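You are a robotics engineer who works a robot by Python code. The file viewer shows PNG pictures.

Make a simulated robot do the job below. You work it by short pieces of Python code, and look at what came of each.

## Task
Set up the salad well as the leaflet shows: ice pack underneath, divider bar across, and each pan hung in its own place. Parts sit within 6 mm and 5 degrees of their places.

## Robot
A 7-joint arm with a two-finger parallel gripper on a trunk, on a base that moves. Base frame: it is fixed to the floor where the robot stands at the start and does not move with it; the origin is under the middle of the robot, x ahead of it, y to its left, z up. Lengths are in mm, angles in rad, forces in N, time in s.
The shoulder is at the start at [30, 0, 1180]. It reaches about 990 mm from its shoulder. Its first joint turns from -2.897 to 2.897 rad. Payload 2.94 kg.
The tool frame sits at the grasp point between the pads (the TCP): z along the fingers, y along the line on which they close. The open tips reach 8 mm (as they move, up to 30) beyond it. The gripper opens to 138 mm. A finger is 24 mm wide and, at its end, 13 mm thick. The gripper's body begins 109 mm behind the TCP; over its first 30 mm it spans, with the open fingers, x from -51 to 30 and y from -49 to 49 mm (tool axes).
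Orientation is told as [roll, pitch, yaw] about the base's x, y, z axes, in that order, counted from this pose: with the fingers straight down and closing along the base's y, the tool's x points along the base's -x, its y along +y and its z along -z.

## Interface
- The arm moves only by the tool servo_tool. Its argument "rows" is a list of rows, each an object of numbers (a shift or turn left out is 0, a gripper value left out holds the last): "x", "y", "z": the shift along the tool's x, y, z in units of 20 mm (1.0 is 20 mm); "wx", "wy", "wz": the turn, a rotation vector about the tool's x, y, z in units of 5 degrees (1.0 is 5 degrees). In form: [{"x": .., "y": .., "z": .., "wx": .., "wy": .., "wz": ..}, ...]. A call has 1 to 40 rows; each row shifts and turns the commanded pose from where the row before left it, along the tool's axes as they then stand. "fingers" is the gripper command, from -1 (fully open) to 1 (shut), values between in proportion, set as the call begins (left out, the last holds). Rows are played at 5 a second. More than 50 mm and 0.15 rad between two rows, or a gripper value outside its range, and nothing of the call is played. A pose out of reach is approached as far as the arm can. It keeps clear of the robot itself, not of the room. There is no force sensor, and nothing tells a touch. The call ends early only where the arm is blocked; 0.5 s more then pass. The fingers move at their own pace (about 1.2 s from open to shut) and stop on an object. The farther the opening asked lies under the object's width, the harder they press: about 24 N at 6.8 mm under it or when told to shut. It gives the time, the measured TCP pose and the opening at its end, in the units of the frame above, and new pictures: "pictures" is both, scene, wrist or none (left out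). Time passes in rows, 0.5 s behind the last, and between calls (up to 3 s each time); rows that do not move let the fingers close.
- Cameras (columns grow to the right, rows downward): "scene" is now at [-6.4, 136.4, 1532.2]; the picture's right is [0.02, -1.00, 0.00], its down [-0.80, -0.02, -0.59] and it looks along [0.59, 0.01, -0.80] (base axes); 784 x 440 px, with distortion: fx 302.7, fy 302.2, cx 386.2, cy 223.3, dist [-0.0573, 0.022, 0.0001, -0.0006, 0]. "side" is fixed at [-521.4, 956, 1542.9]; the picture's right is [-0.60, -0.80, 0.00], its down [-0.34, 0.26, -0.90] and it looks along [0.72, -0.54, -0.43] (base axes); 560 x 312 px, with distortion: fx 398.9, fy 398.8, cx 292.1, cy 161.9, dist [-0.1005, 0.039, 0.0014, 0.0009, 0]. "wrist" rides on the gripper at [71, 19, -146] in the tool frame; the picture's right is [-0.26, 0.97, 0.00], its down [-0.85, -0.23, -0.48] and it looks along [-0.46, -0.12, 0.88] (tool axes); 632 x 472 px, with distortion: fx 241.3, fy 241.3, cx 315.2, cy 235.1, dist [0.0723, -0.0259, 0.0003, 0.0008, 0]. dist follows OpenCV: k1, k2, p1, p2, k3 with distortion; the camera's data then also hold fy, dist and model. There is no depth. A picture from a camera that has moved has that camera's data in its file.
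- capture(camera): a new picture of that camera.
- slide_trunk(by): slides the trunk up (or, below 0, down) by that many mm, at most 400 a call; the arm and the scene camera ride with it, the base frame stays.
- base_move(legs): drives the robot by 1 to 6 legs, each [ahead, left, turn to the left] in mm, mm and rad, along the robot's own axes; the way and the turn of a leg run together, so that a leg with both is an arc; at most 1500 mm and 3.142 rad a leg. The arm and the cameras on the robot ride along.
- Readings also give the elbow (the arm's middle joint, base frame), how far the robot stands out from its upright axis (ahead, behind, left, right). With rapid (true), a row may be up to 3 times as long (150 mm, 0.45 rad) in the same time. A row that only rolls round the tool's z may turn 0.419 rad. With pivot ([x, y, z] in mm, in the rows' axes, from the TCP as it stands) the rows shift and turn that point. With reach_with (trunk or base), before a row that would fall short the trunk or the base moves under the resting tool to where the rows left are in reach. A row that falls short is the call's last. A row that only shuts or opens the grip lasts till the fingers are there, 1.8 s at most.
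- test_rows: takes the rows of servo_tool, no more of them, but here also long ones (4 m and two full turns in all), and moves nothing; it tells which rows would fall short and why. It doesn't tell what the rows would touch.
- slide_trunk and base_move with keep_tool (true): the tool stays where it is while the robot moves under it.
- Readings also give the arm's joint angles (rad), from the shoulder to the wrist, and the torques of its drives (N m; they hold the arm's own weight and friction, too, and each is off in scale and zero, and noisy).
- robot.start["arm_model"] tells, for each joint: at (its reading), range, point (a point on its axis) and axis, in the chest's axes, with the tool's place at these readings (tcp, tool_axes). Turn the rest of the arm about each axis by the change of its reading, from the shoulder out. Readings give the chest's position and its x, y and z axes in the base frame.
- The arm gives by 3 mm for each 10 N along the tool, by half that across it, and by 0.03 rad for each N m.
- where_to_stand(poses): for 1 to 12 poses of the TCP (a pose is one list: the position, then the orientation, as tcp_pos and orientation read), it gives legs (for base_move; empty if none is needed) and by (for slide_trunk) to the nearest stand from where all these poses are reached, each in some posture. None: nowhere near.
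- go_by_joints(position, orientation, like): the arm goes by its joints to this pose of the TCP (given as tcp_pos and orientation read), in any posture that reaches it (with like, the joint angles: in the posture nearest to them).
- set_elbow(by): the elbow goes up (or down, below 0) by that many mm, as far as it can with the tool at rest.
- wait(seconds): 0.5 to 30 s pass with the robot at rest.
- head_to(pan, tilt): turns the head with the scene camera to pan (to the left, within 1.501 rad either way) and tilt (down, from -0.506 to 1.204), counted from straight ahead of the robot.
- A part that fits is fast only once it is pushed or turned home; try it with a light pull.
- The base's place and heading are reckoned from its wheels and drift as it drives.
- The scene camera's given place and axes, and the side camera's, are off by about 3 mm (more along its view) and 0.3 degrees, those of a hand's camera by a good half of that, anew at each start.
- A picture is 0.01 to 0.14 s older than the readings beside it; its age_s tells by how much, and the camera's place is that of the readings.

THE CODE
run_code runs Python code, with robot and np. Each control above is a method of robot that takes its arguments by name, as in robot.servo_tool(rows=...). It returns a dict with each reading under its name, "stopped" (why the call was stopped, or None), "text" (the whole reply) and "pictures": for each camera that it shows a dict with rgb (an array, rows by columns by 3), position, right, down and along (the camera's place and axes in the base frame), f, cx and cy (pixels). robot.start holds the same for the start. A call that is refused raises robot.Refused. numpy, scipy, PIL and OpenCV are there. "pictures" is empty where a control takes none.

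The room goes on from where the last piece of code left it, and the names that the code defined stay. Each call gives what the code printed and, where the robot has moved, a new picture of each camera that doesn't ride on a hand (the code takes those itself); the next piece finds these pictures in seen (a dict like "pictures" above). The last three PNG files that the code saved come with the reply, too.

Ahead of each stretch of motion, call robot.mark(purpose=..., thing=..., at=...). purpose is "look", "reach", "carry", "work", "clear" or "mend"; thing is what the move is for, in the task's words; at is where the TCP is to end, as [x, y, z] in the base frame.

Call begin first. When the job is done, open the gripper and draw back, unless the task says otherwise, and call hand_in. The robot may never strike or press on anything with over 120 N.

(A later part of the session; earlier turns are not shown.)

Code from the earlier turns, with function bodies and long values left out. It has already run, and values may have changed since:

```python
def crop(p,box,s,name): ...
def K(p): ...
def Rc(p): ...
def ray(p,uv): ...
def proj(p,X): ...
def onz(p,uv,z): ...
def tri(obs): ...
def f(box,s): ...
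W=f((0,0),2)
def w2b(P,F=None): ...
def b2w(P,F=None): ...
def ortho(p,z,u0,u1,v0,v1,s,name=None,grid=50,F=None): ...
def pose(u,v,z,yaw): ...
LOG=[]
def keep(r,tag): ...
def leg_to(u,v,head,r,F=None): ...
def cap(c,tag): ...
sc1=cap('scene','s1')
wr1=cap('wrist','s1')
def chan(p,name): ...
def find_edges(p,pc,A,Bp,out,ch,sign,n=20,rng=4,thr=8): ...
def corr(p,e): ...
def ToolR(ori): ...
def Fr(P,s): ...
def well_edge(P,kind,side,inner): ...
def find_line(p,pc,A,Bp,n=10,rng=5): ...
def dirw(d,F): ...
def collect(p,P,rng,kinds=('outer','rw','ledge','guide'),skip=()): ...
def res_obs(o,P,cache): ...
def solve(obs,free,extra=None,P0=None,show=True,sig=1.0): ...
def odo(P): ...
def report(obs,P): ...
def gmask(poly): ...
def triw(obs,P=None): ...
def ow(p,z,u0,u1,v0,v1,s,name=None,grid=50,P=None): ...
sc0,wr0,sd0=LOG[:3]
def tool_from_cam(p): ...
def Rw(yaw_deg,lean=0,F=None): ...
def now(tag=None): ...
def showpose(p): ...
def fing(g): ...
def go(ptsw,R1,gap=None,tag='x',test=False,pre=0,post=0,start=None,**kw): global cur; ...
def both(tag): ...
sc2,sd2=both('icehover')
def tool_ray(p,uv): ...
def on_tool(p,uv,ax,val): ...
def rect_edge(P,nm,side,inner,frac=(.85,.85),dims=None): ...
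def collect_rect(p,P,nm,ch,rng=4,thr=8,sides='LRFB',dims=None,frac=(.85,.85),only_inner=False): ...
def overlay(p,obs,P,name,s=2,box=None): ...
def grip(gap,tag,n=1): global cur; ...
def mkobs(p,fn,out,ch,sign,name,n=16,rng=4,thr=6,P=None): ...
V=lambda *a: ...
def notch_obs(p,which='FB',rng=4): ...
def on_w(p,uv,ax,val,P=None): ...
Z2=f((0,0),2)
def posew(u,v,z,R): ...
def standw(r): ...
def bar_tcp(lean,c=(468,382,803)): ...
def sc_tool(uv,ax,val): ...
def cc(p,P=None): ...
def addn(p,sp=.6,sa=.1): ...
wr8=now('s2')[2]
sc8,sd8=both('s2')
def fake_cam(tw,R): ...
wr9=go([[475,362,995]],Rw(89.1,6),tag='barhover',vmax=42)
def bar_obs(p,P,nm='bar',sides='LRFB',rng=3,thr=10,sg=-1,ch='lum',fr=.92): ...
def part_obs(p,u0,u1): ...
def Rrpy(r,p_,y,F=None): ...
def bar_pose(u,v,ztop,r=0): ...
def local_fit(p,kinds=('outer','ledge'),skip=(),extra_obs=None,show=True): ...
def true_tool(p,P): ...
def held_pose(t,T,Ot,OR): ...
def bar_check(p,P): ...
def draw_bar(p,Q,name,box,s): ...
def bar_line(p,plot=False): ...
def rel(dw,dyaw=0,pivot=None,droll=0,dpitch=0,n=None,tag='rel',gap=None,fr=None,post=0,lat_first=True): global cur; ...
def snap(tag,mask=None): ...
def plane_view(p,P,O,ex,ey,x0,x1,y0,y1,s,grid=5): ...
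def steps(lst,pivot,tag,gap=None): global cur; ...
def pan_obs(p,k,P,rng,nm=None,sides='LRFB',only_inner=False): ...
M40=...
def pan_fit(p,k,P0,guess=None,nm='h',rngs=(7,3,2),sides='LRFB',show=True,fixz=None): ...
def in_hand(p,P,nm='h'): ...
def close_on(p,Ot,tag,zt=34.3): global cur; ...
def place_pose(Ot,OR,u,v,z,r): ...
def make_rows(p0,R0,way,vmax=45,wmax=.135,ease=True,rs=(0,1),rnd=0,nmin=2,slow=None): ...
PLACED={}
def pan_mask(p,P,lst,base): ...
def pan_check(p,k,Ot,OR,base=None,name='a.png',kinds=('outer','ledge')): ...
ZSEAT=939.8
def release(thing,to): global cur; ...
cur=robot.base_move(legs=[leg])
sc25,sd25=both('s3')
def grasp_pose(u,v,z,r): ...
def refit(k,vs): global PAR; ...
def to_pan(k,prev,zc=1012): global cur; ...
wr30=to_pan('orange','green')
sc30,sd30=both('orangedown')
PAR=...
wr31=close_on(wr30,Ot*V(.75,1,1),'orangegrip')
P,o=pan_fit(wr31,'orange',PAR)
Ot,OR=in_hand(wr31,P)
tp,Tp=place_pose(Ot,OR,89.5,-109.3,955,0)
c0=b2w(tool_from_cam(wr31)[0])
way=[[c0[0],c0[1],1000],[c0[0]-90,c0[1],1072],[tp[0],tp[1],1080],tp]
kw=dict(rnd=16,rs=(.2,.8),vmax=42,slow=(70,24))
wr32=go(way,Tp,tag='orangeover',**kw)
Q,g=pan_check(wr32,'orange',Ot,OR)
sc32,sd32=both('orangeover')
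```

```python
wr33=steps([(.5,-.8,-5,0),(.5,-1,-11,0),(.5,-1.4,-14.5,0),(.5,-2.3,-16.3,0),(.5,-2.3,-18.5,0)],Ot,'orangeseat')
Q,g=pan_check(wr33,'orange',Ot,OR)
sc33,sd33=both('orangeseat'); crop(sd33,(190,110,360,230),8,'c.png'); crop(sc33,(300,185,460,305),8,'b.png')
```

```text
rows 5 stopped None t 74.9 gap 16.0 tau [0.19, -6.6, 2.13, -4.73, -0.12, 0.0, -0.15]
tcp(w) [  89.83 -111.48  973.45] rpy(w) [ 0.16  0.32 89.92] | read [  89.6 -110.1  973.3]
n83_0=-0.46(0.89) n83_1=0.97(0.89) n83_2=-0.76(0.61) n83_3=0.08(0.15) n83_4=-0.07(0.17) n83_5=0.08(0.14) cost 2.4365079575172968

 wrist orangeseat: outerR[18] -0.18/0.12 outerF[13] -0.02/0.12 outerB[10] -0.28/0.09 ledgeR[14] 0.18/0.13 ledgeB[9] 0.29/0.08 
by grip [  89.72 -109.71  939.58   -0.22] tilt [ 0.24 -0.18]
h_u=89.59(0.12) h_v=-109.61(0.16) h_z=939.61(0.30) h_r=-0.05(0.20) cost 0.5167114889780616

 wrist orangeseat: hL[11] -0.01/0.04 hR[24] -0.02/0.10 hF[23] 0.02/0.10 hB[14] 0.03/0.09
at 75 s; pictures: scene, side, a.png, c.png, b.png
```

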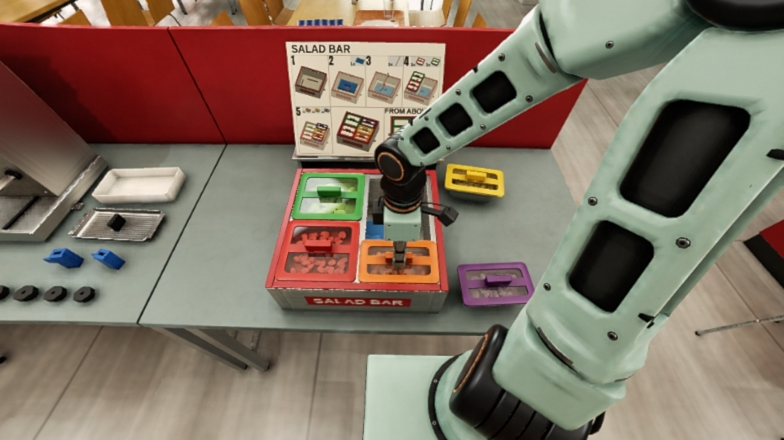

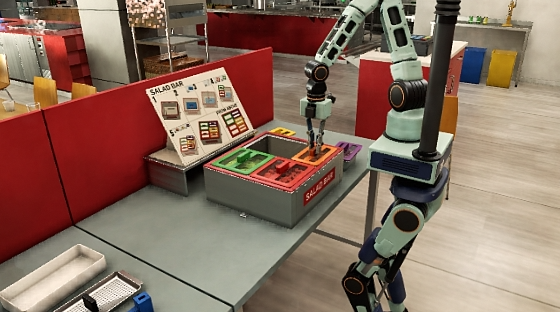

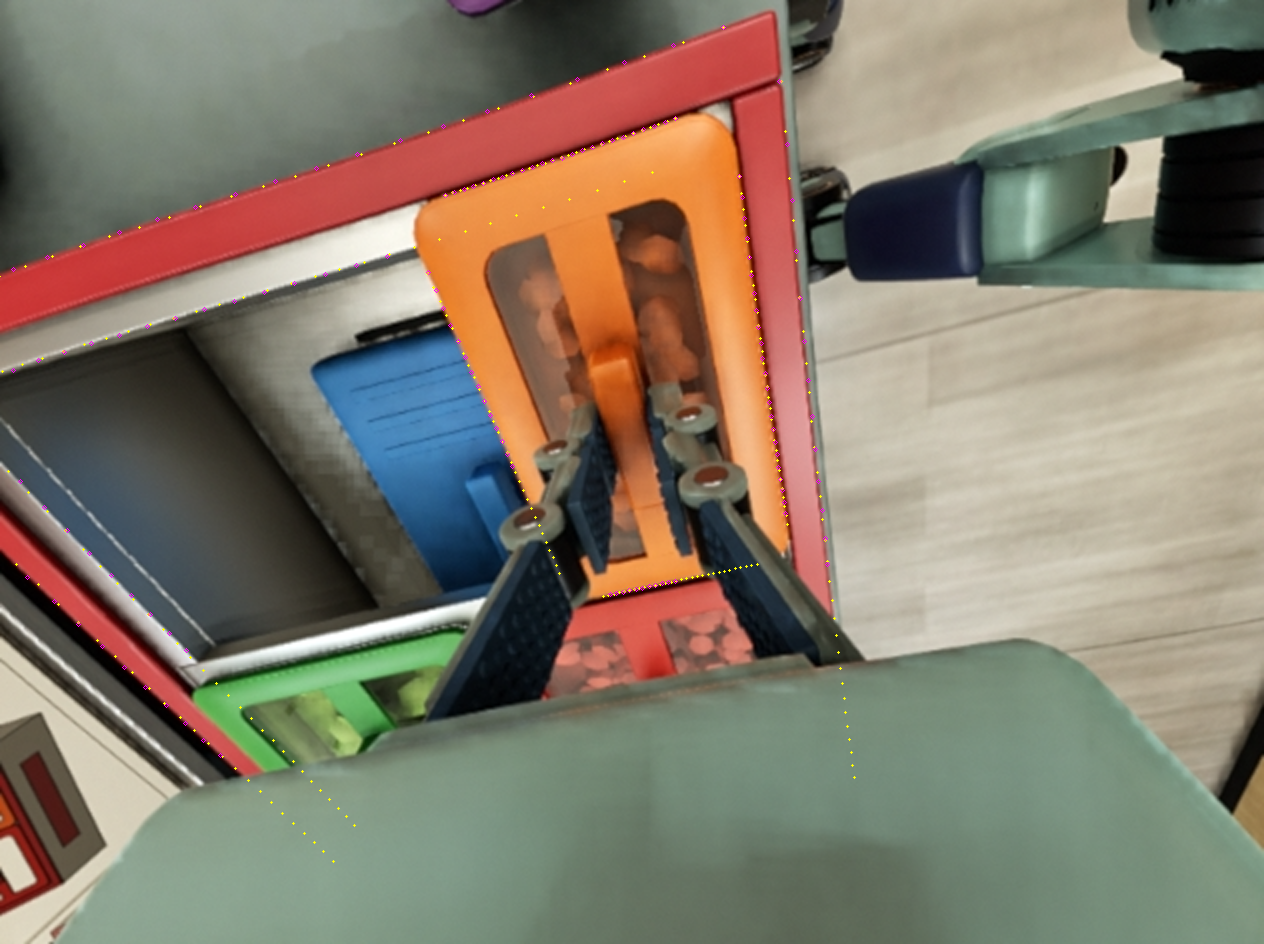

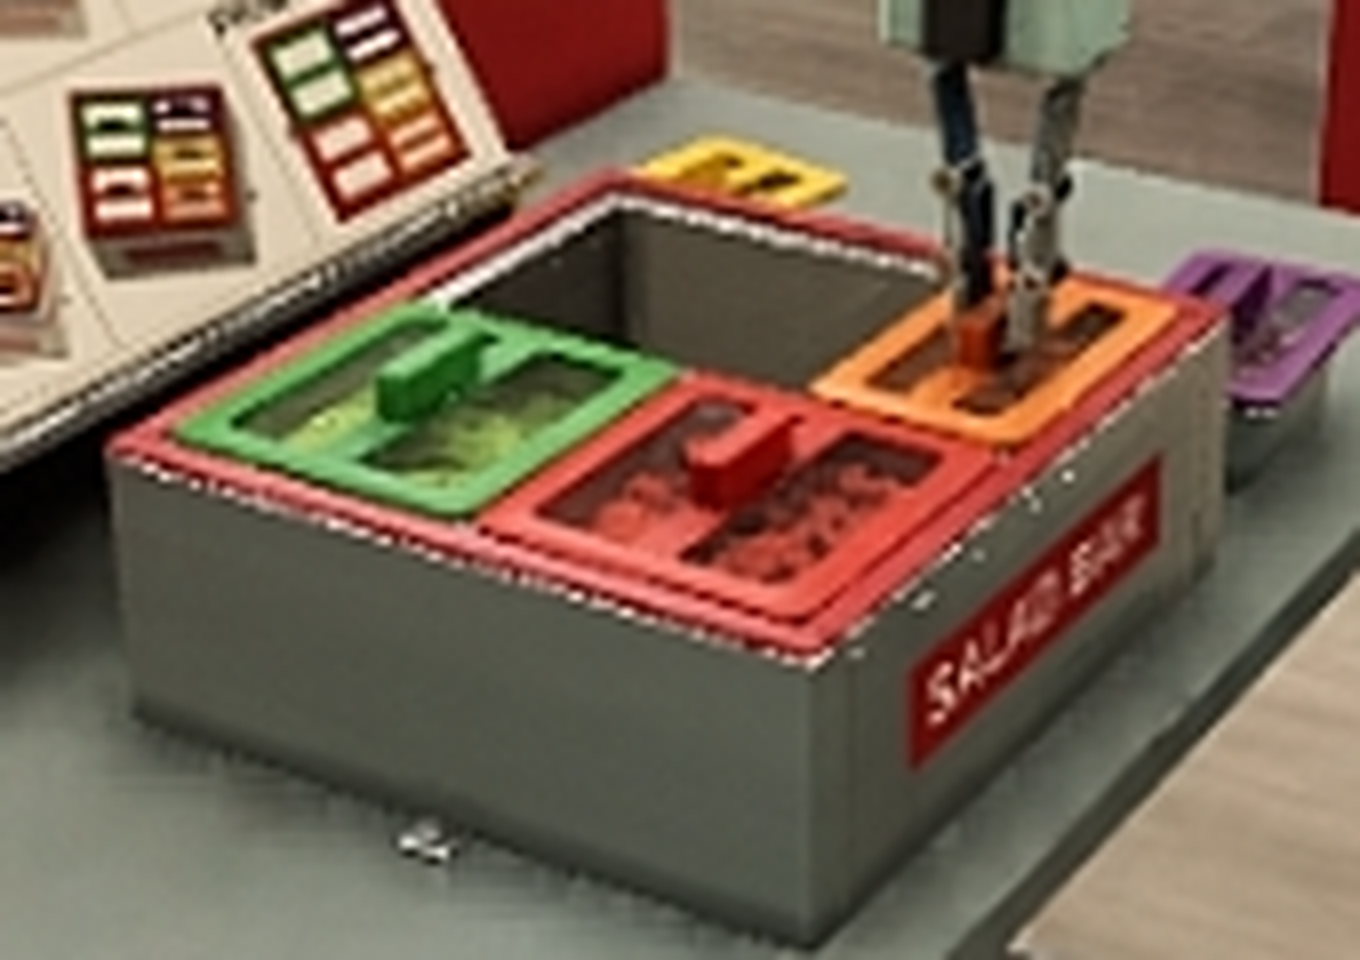

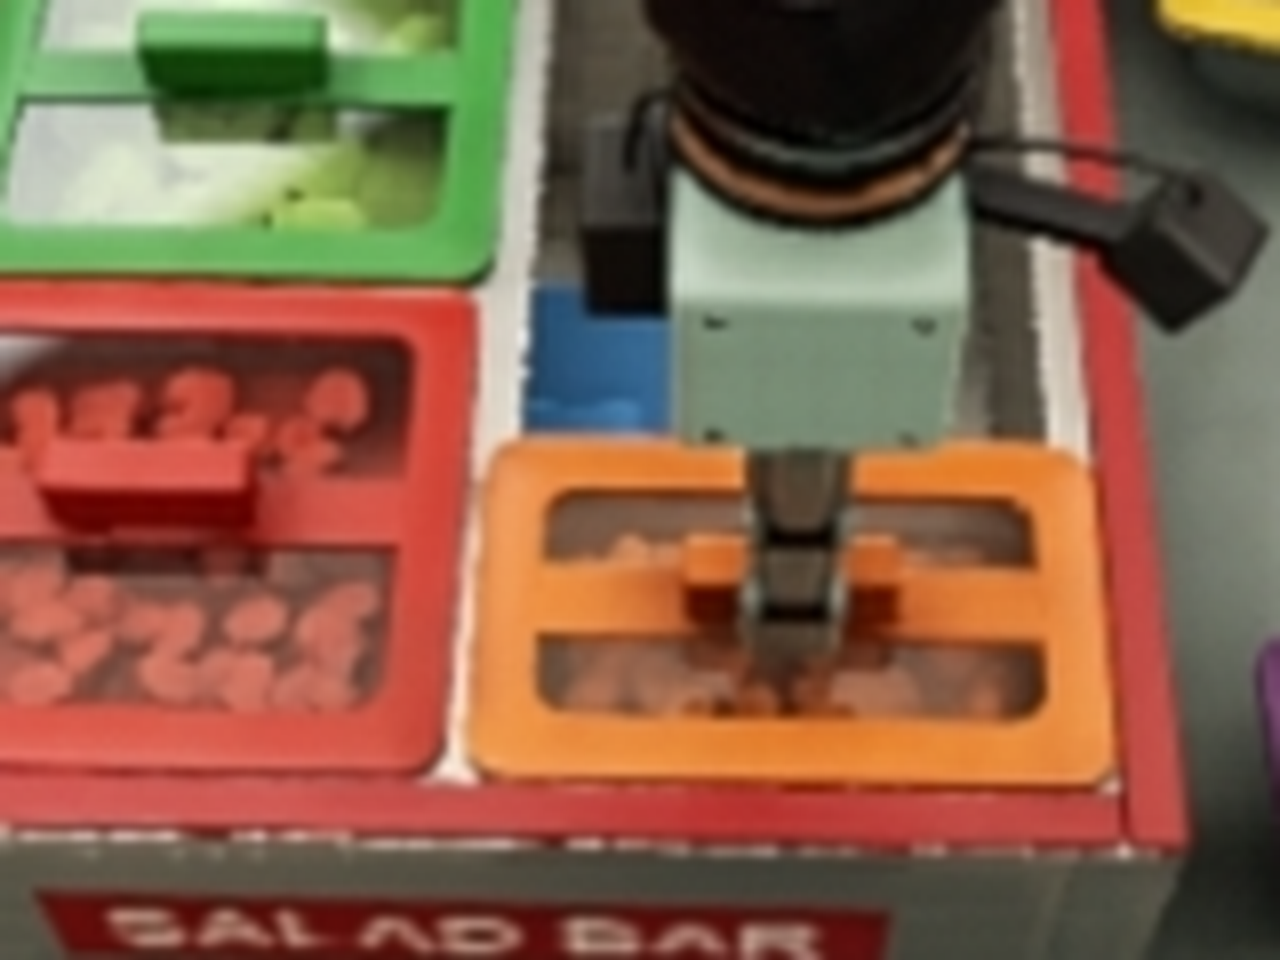

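```python
PLACED['orange']=[Q['h_u'],Q['h_v'],ZSEAT,Q['h_r']]
wr34=to_pan('yellow','orange')
P,o=pan_fit(wr34,'yellow',PAR); Ot,OR=in_hand(wr34,P); overlay(wr34,o,P,'a.png')
```

```text
every row is in reach [[90.0, -111.0, 991.0], [101.0, -96.0, 1016.0], [126.0, -61.0, 1015.0], [151.0, -26.0, 1013.0], [177.0, 9.0, 1011.0], [202.0, 45.0, 1009.0], [227.0, 80.0, 1007.0], [252.0, 115.0, 1005.0], [278.0, 150.0, 1003.0], [303.0, 185.0, 1001.0], [323.0, 213.0, 982.0], [326.0, 217.0, 939.0], [327.0, 219.0, 913.0], [328.0, 220.0, 902.0]]
released 39.7 75.7
rows 14 stopped None t 78.9 gap 39.7 q [0.564, 1.147, 0.733, 1.14, -0.744, 1.11, -1.229] tau [0.01, -22.12, 5.0, -5.22, -0.14, -0.01, -0.03] elbow [ 361. -103. 1305.] trunk [-401.0, 53.0] base [246.6, -143.0, 0.385]
tcp(w) [326.58 221.01 901.44] rpy(w) [ 0.01 -0.43 80.49] | read [326.4 221.6 900.3]
h_u=326.23(0.12) h_v=220.32(0.20) h_z=867.63(0.28) h_r=-9.71(0.23) cost 0.3522731009243472

 wrist yellowdown: hL[16] -0.08/0.09 hR[24] -0.04/0.05 hF[13] 0.04/0.06 hB[11] 0.11/0.07 
in hand [ 0.03  0.73 33.81] turn 0.19
at 79 s; pictures: scene, side, a.png
```

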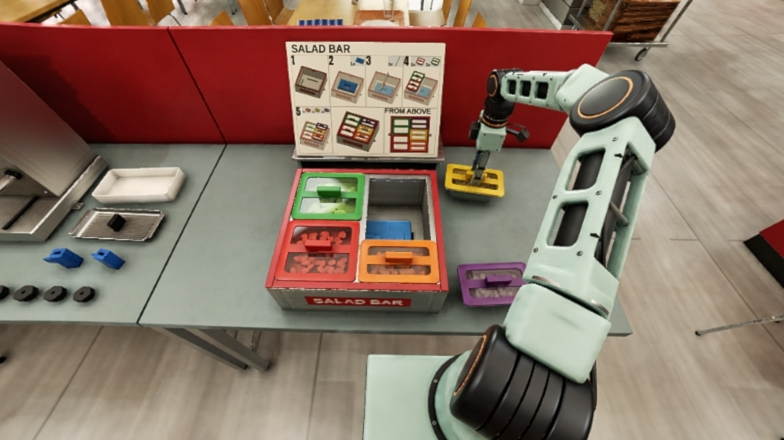

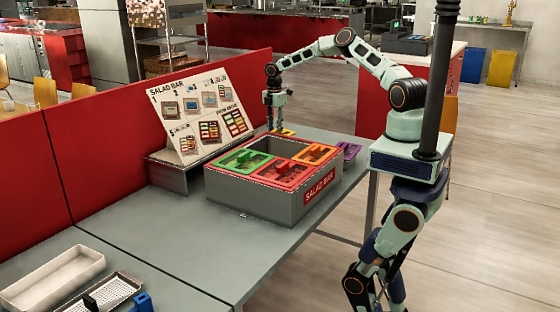

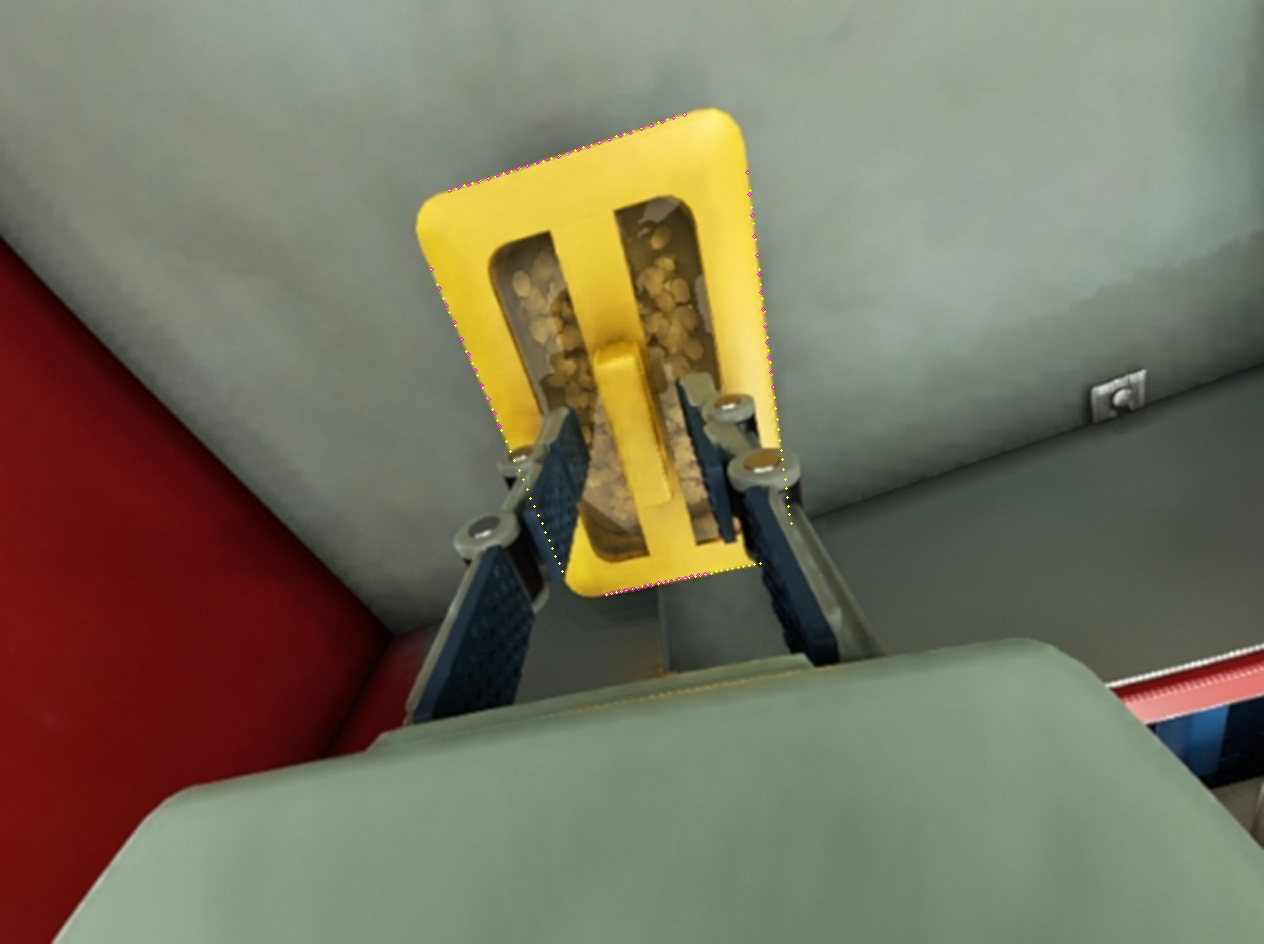

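```python
print('shelf corner',triw([(sc8,Z2(818,357)),(sc1,Z2(1033,329)),(wr1,W(524,617))]))
wr35=close_on(wr34,Ot,'yellowgrip')
P,o=pan_fit(wr35,'yellow',PAR); Ot,OR=in_hand(wr35,P); overlay(wr35,o,P,'a.png')
tp,Tp=place_pose(Ot,OR,89.3,0.5,955,0); print(tp)
c0=b2w(tool_from_cam(wr35)[0])
way=[[c0[0]+2,c0[1]-8,960],[c0[0]-4,c0[1]-60,1078],[tp[0],tp[1],1086],tp]
kw=dict(rnd=16,rs=(.2,.75),vmax=42,slow=(70,24))
go(way,Tp,test=True,**kw)
```

```text
shelf corner (array([230.5, 252.6, 910.7]), [[-0.0, -0.5], [-0.6, 0.3], [-0.7, -0.0]])
stopped None t 80.2 gap 15.7 tau [0.35, -22.53, 5.77, -5.7, 0.05, -0.43, -0.13]
tcp(w) [327.02 220.17 902.53] rpy(w) [ 0.05 -0.36 79.99] | read [326.9 219.6 901. ]
h_u=327.18(0.12) h_v=221.19(0.15) h_z=868.28(0.29) h_r=-9.75(0.19) cost 0.15977882334683677

 wrist yellowgrip: hL[11] -0.03/0.06 hR[24] -0.00/0.06 hF[23] 0.01/0.09 hB[14] 0.01/0.10 
in hand [ 0.19 -1.07 34.25] turn -0.26
[ 89.31710829  -0.53676508 989.25303464]
17 every row is in reach
[[328.0, 218.0, 919.0], [328.0, 213.0, 951.0], [327.0, 199.0, 990.0], [326.0, 182.0, 1028.0], [322.0, 165.0, 1065.0], [295.0, 141.0, 1079.0], [261.0, 117.0, 1080.0], [227.0, 94.0, 1081.0], [193.0, 71.0, 1082.0], [159.0, 47.0, 1084.0], [125.0, 24.0, 1085.0], [96.0, 4.0, 1081.0], [89.0, -0.0, 1056.0], [89.0, -1.0, 1033.0], [89.0, -1.0, 1009.0], [89.0, -1.0, 995.0], [89.0, -1.0, 989.0]]
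at 80 s; pictures: scene, side, a.png
```

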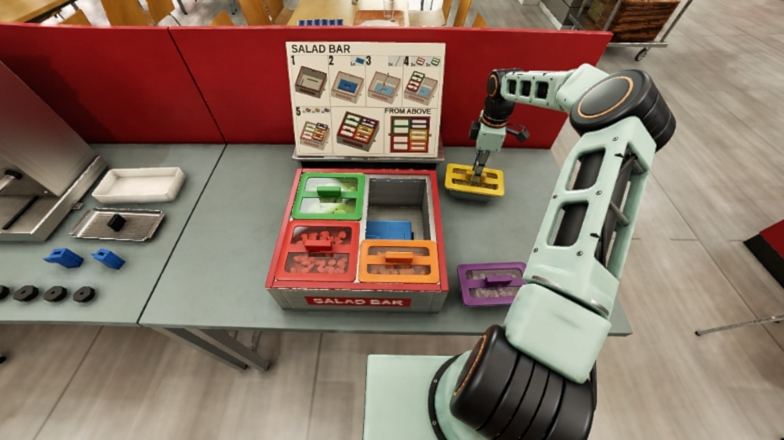

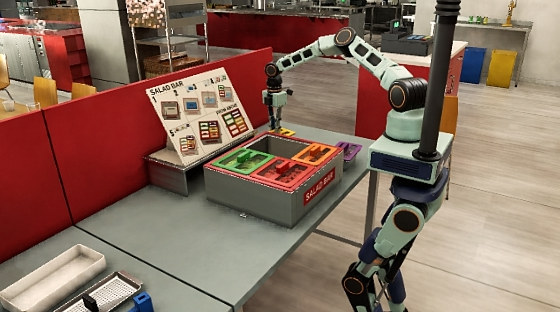

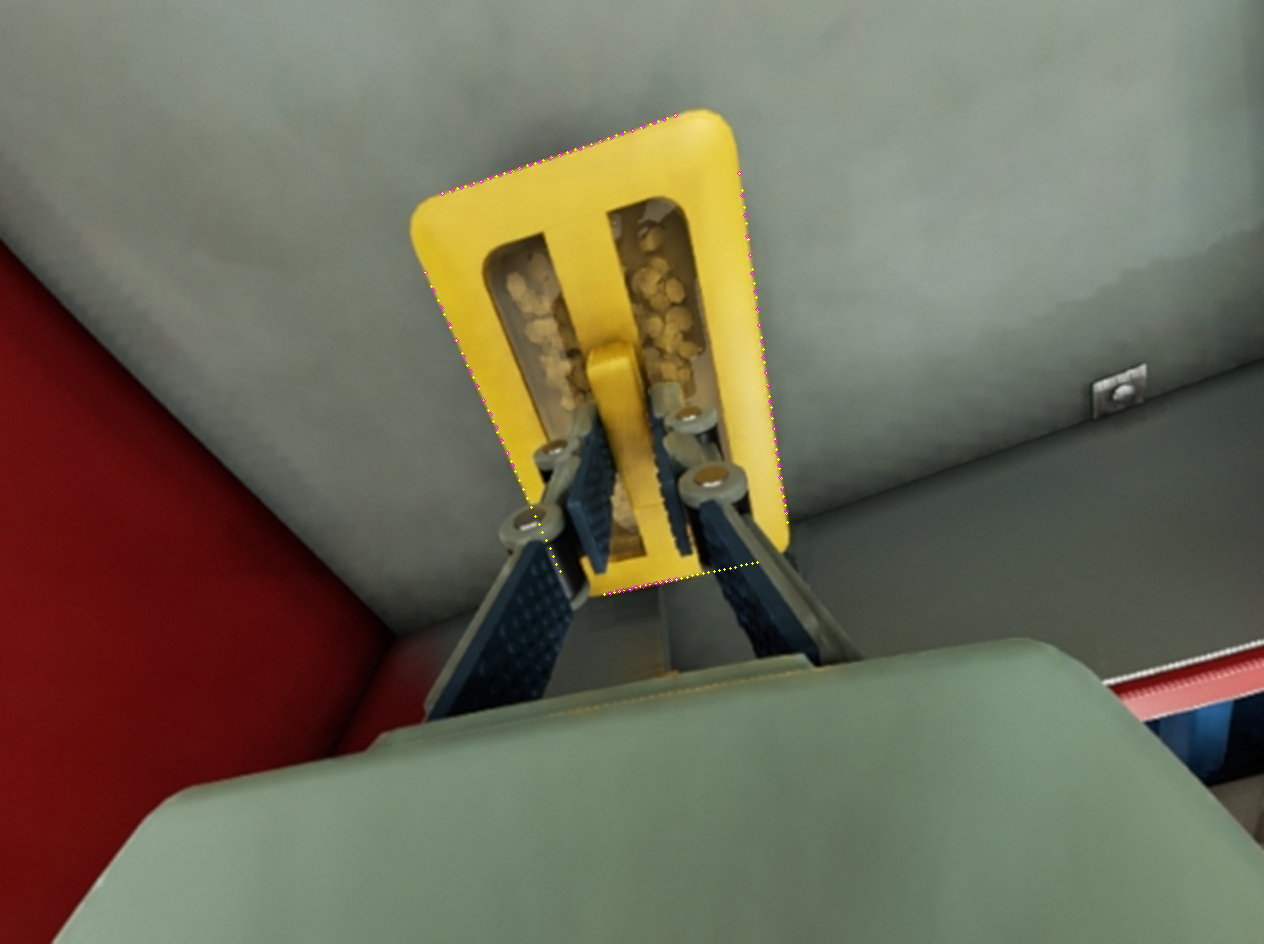

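```python
way=[[c0[0]+8,c0[1]-10,955],[c0[0]+2,c0[1]-60,1078],[tp[0],tp[1],1086],tp]
robot.mark(purpose='carry',thing='yellow pan',at=w2b(tp-V(0,0,15)).round(1).tolist())
wr36=go(way,Tp,tag='yellowover',**kw)
Q,g=pan_check(wr36,'yellow',Ot,OR)
sc36,sd36=both('yellowover'); crop(sd36,(190,110,360,230),8,'c.png')
```

```text
rows 17 stopped None t 84.1 gap 15.7 q [0.503, 0.557, 0.946, 2.068, -0.618, 0.826, -0.761] tau [-0.54, -12.64, 4.4, -6.16, -0.1, 0.02, -0.04] elbow [ 277. -208. 1480.] trunk [-401.0, 53.0] base [246.6, -143.0, 0.385]
tcp(w) [ 89.93  -2.28 988.34] rpy(w) [ 0.09 -0.3  90.03] | read [ 90.1  -2.3 988. ]
n88_0=-0.32(1.18) n88_1=0.02(0.59) n88_2=-0.69(0.17) n88_3=0.05(0.13) n88_4=-0.08(0.17) n88_5=0.14(0.13) cost 2.072871001533578

 wrist yellowover: outerR[18] -0.17/0.08 outerF[17] 0.04/0.08 outerB[16] -0.09/0.24 ledgeR[6] 0.35/0.24 ledgeB[11] 0.05/0.07 
by grip [ 90.55  -0.88 954.63   0.13] tilt [ 0.11 -0.06]
h_u=90.65(0.12) h_v=-0.91(0.16) h_z=954.60(0.30) h_r=0.09(0.19) cost 0.43137092296676305

 wrist yellowover: hL[11] 0.02/0.03 hR[24] 0.01/0.06 hF[23] -0.03/0.08 hB[14] 0.01/0.12
at 84 s; pictures: scene, side, a.png, c.png
```

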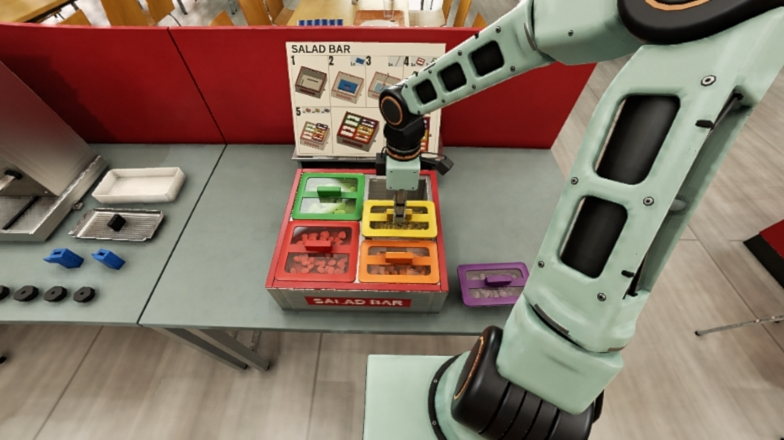

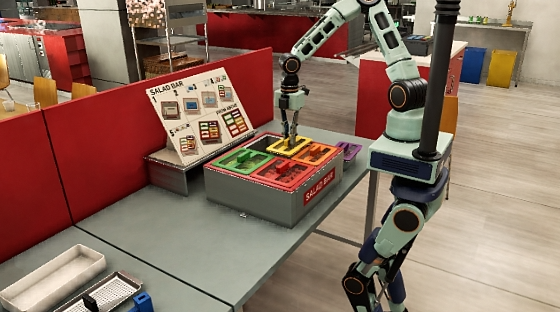

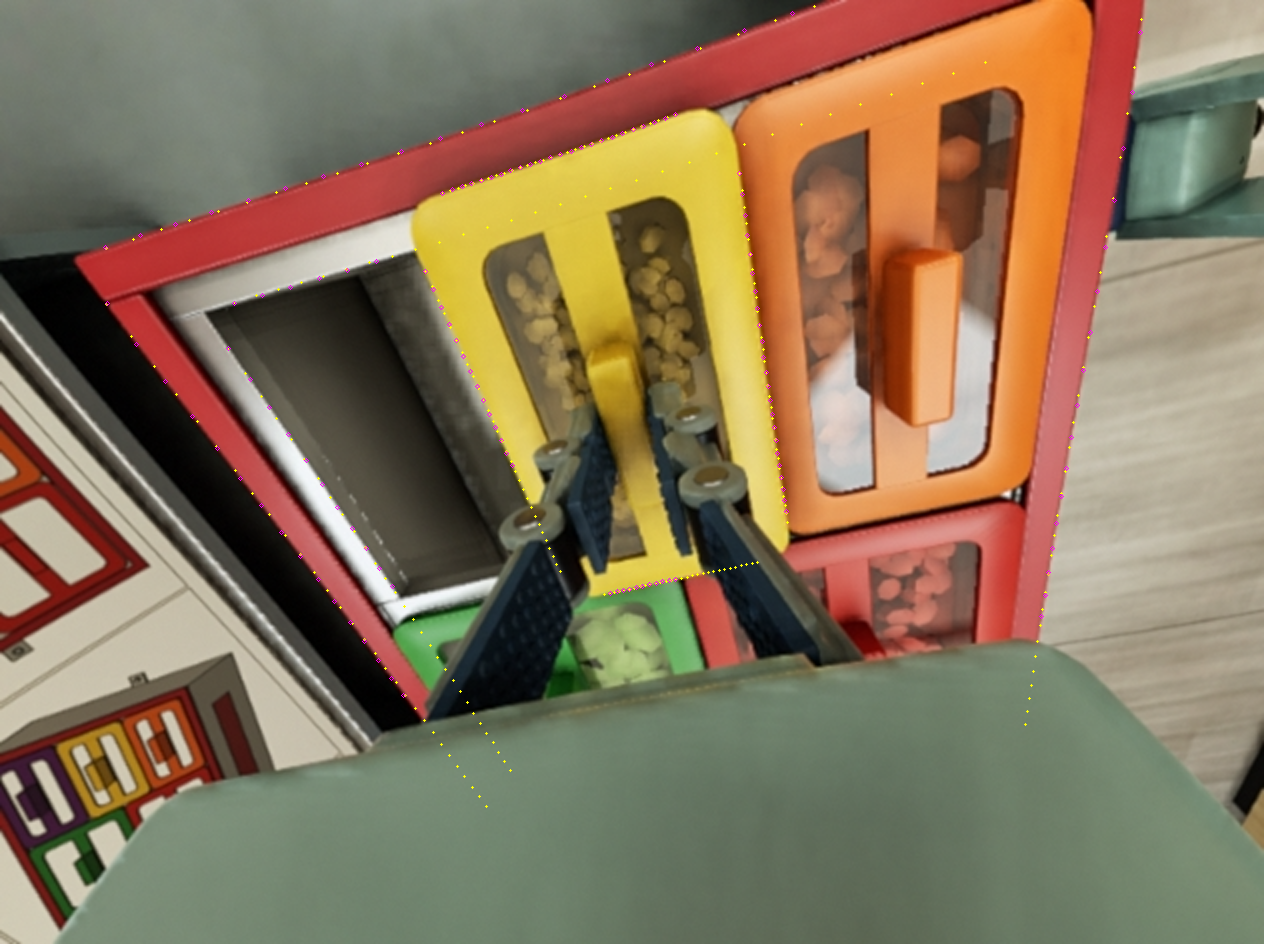

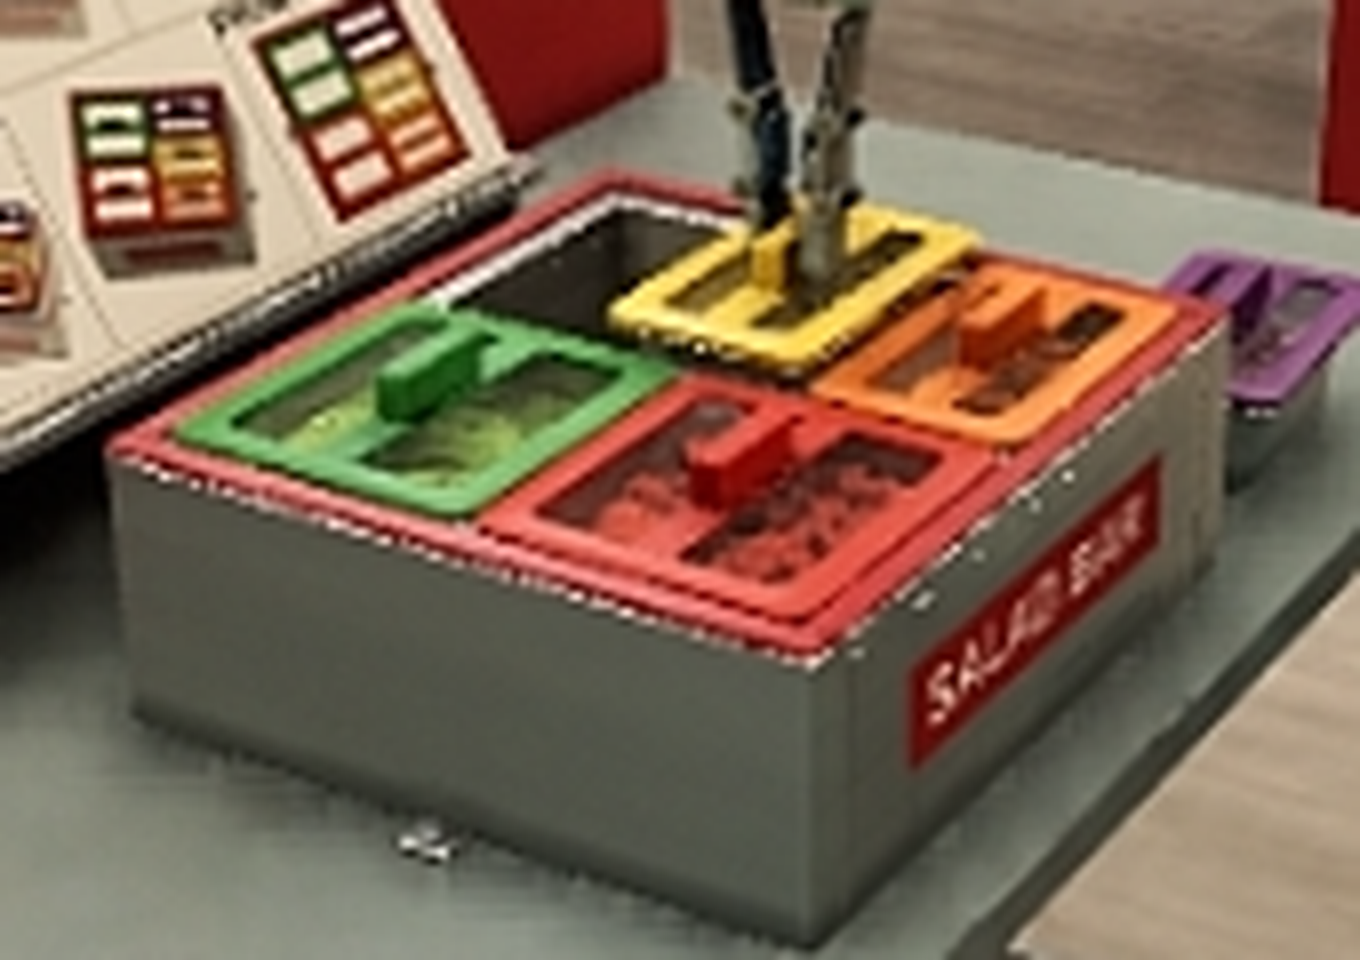

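```python
wr37=steps([(-1.2,1.1,-4,0),(-1.2,1.1,-9,0),(-1.2,1.1,-12.5,0),(-1.2,.6,-14.5,0),(-1.2,.6,-16.4,0)],Ot,'yellowseat')
Q,g=pan_check(wr37,'yellow',Ot,OR)
sc37,sd37=both('yellowseat'); crop(sd37,(190,110,360,230),8,'c.png'); crop(sc37,(300,165,460,305),8,'b.png')
```

```text
rows 5 stopped None t 85.3 gap 15.7 tau [-1.48, -10.58, 4.27, -5.37, 0.07, -0.5, 0.01]
tcp(w) [ 89.15  -1.65 973.79] rpy(w) [ 0.   -0.15 90.01] | read [ 88.8  -1.8 972.4]
n91_0=0.06(1.12) n91_1=-0.59(0.53) n91_2=-0.38(0.15) n91_3=-0.04(0.12) n91_4=-0.00(0.16) n91_5=0.13(0.13) cost 1.5058963867267436

 wrist yellowseat: outerR[17] -0.14/0.04 outerF[16] 0.05/0.17 outerB[16] -0.06/0.15 ledgeR[7] 0.22/0.16 ledgeB[11] 0.05/0.12 
by grip [ 89.79  -0.83 939.64   0.15] tilt [0.15 0.  ]
h_u=89.87(0.12) h_v=-0.62(0.17) h_z=939.62(0.32) h_r=-0.07(0.20) cost 1.341425250761314

 wrist yellowseat: hL[11] -0.19/0.06 hR[24] -0.07/0.08 hF[23] 0.18/0.14 hB[14] 0.26/0.14
at 85 s; pictures: scene, side, a.png, c.png, b.png
```

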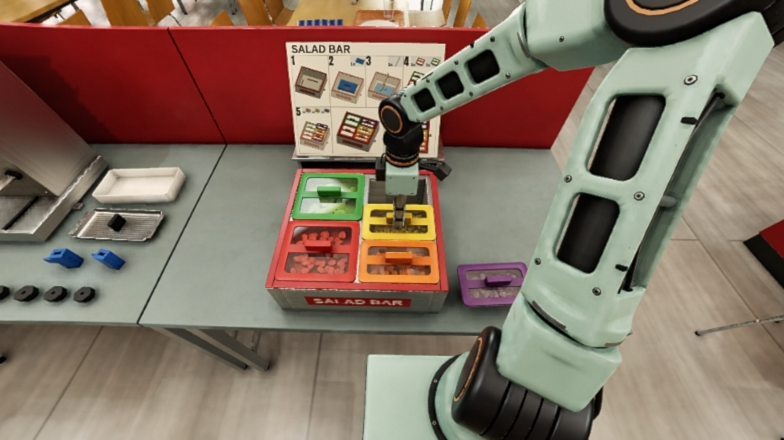

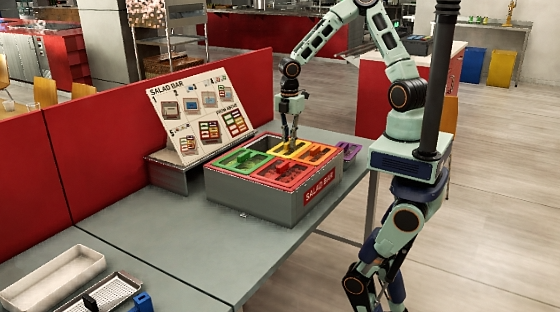

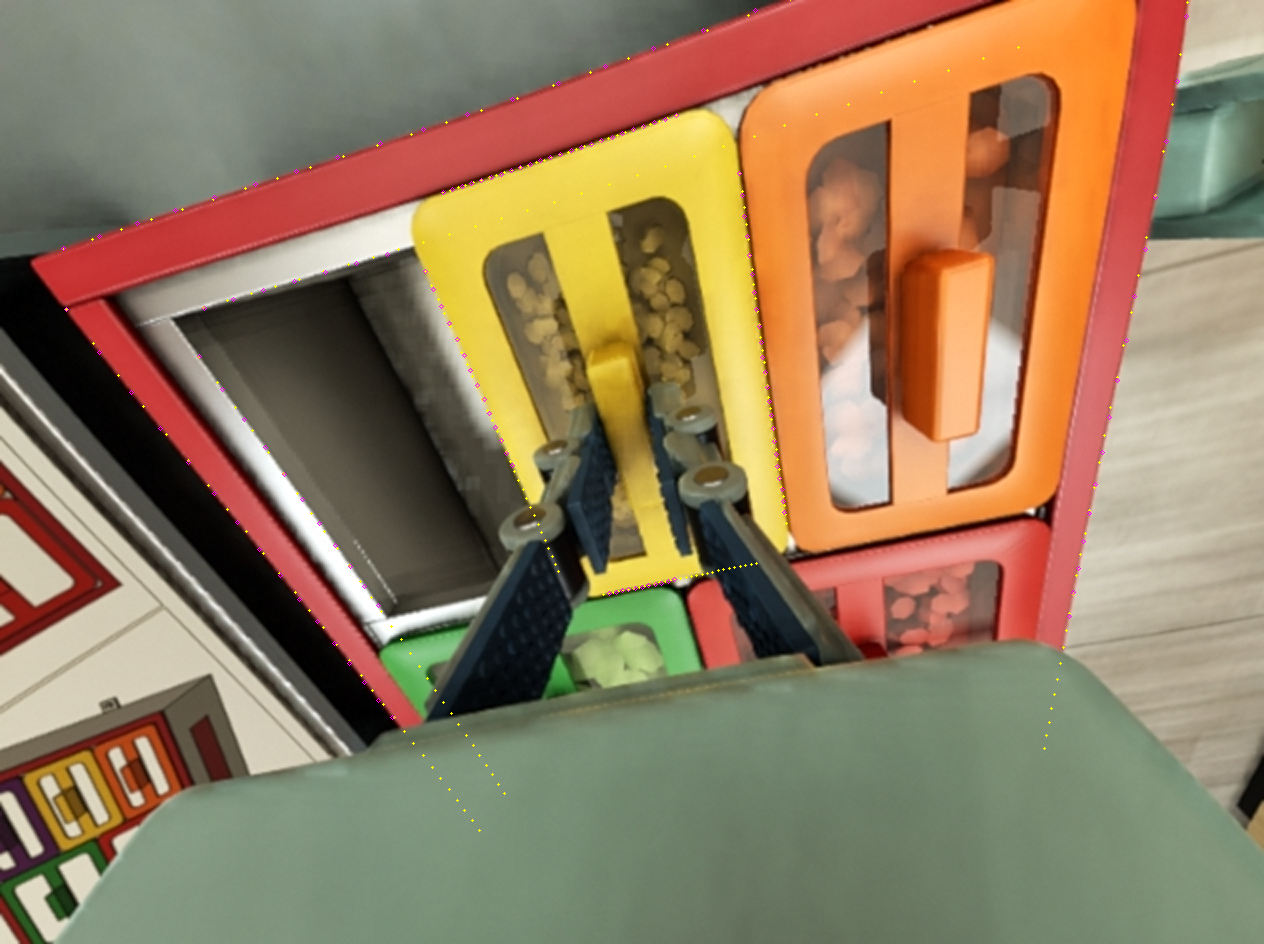

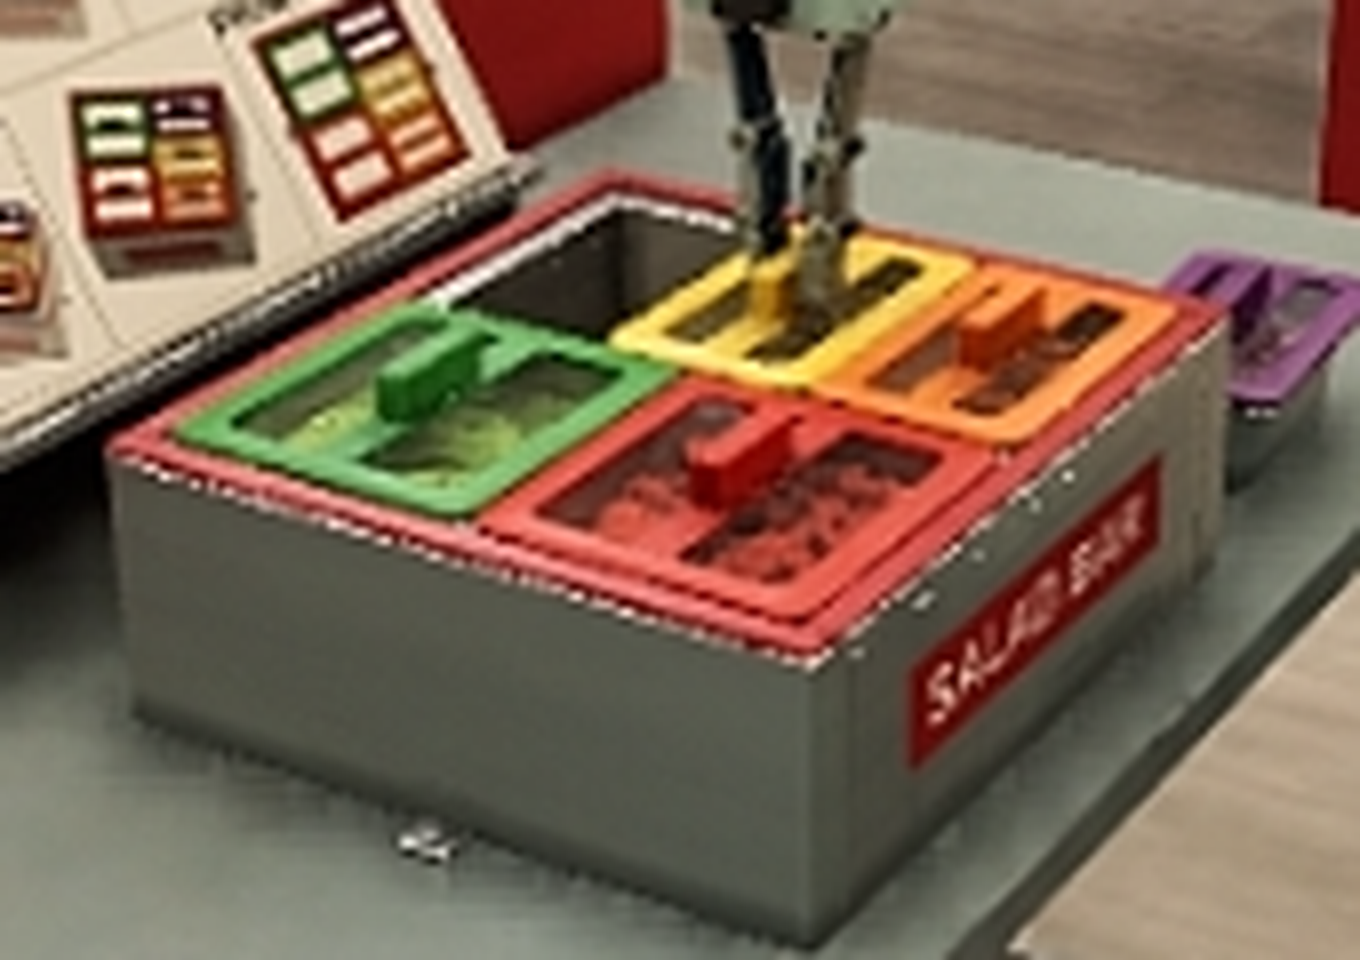

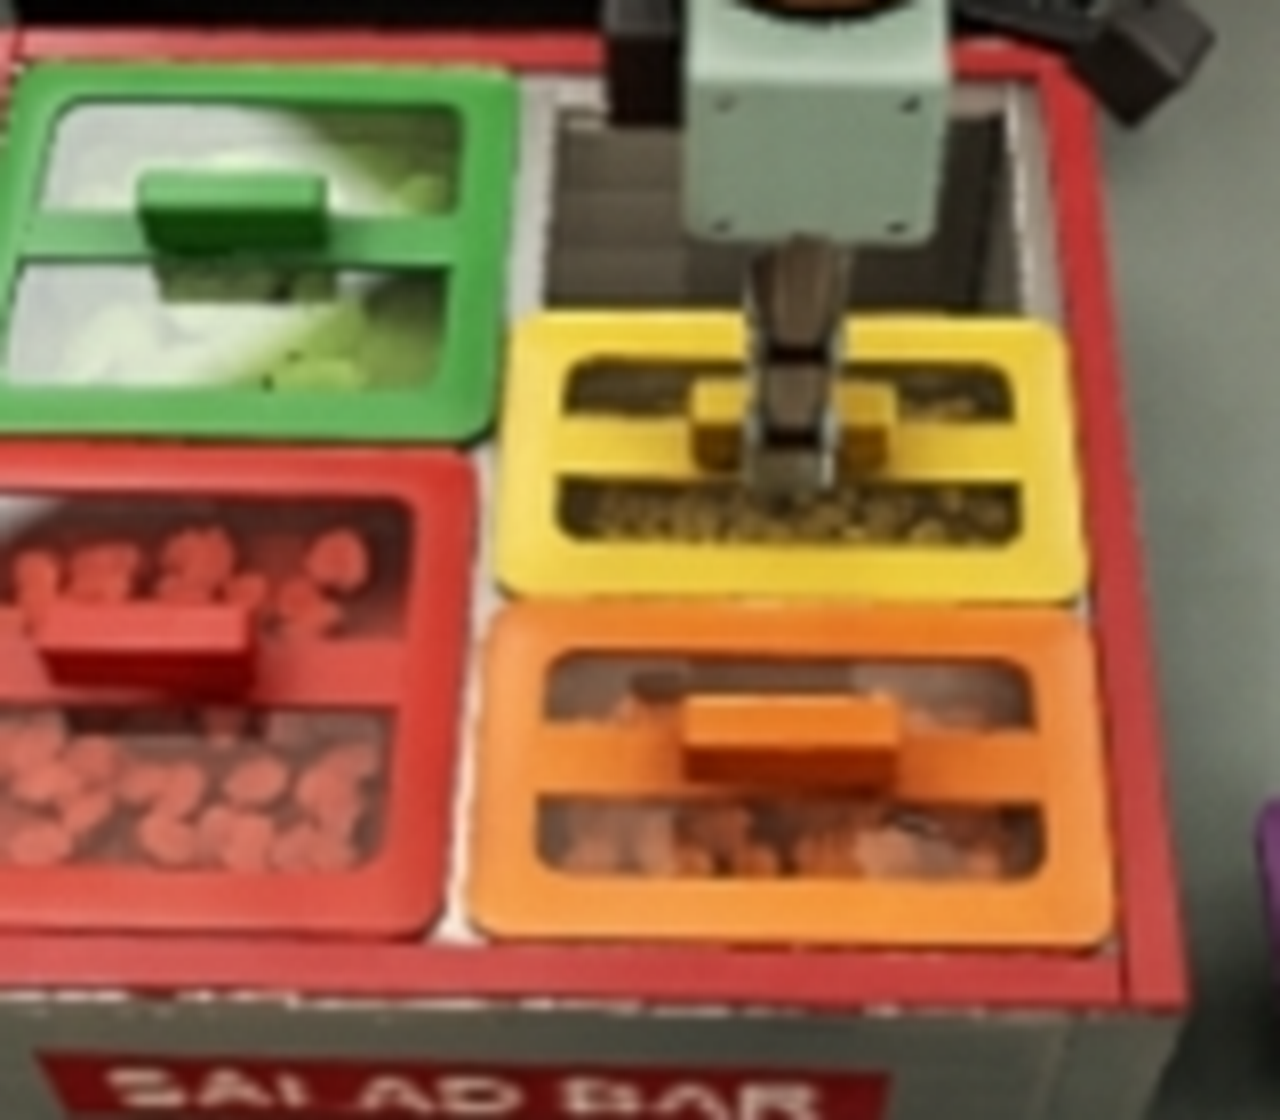

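```python
PLACED['yellow']=[Q['h_u'],Q['h_v'],ZSEAT,Q['h_r']]
refit('purple',[sc30,sc2,wr1,wr0])
wr38=to_pan('purple','yellow',zc=1016)
P,o=pan_fit(wr38,'purple',PAR); Ot,OR=in_hand(wr38,P); overlay(wr38,o,P,'a.png')
```

```text
purple_u=328.16(0.25) purple_v=-126.27(0.22) purple_r=3.52(0.27) cost 7.127738611761602

 scene orangedown: purpleL[24] 0.07/0.09 purpleR[24] 0.21/0.19 purpleF[24] 0.01/0.14 purpleB[24] 0.35/0.04 
 scene icehover: purpleL[8] 0.27/0.20 purpleR[24] 0.15/0.13 purpleF[24] -0.11/0.05 purpleB[24] 0.29/0.10 
 wrist s1: purpleL[24] 0.61/0.21 purpleR[24] 0.15/0.06 purpleF[24] 0.30/0.07 purpleB[24] -0.07/0.11 
 wrist start: purpleL[24] -0.03/0.14 purpleR[24] 0.06/0.21 purpleF[24] 0.11/0.12 purpleB[24] 0.15/0.03 
every row is in reach [[89.0, -2.0, 991.0], [103.0, -9.0, 1019.0], [141.0, -29.0, 1018.0], [179.0, -49.0, 1015.0], [218.0, -69.0, 1012.0], [256.0, -89.0, 1009.0], [294.0, -109.0, 1006.0], [322.0, -124.0, 982.0], [326.0, -126.0, 939.0], [327.0, -127.0, 913.0], [328.0, -127.0, 902.0]]
released 39.7 86.1
rows 11 stopped None t 88.8 gap 39.7 q [1.119, 0.525, 0.757, 2.452, -0.897, 0.452, -1.218] tau [-0.58, -10.3, 2.46, -2.45, -0.12, 0.03, -0.02] elbow [ 375. -291. 1482.] trunk [-401.0, 53.0] base [246.6, -143.0, 0.385]
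tcp(w) [ 327.81 -124.54  903.01] rpy(w) [ 0.14 -0.29 93.18] | read [ 327.  -125.3  902.8]
h_u=326.53(0.12) h_v=-126.17(0.20) h_z=867.52(0.29) h_r=3.39(0.24) cost 0.480902575974303

 wrist purpledown: hL[15] -0.12/0.05 hR[24] -0.06/0.08 hF[13] 0.09/0.05 hB[11] 0.11/0.07 
in hand [-1.19  1.47 35.5 ] turn -0.21
at 89 s; pictures: scene, side, a.png
```

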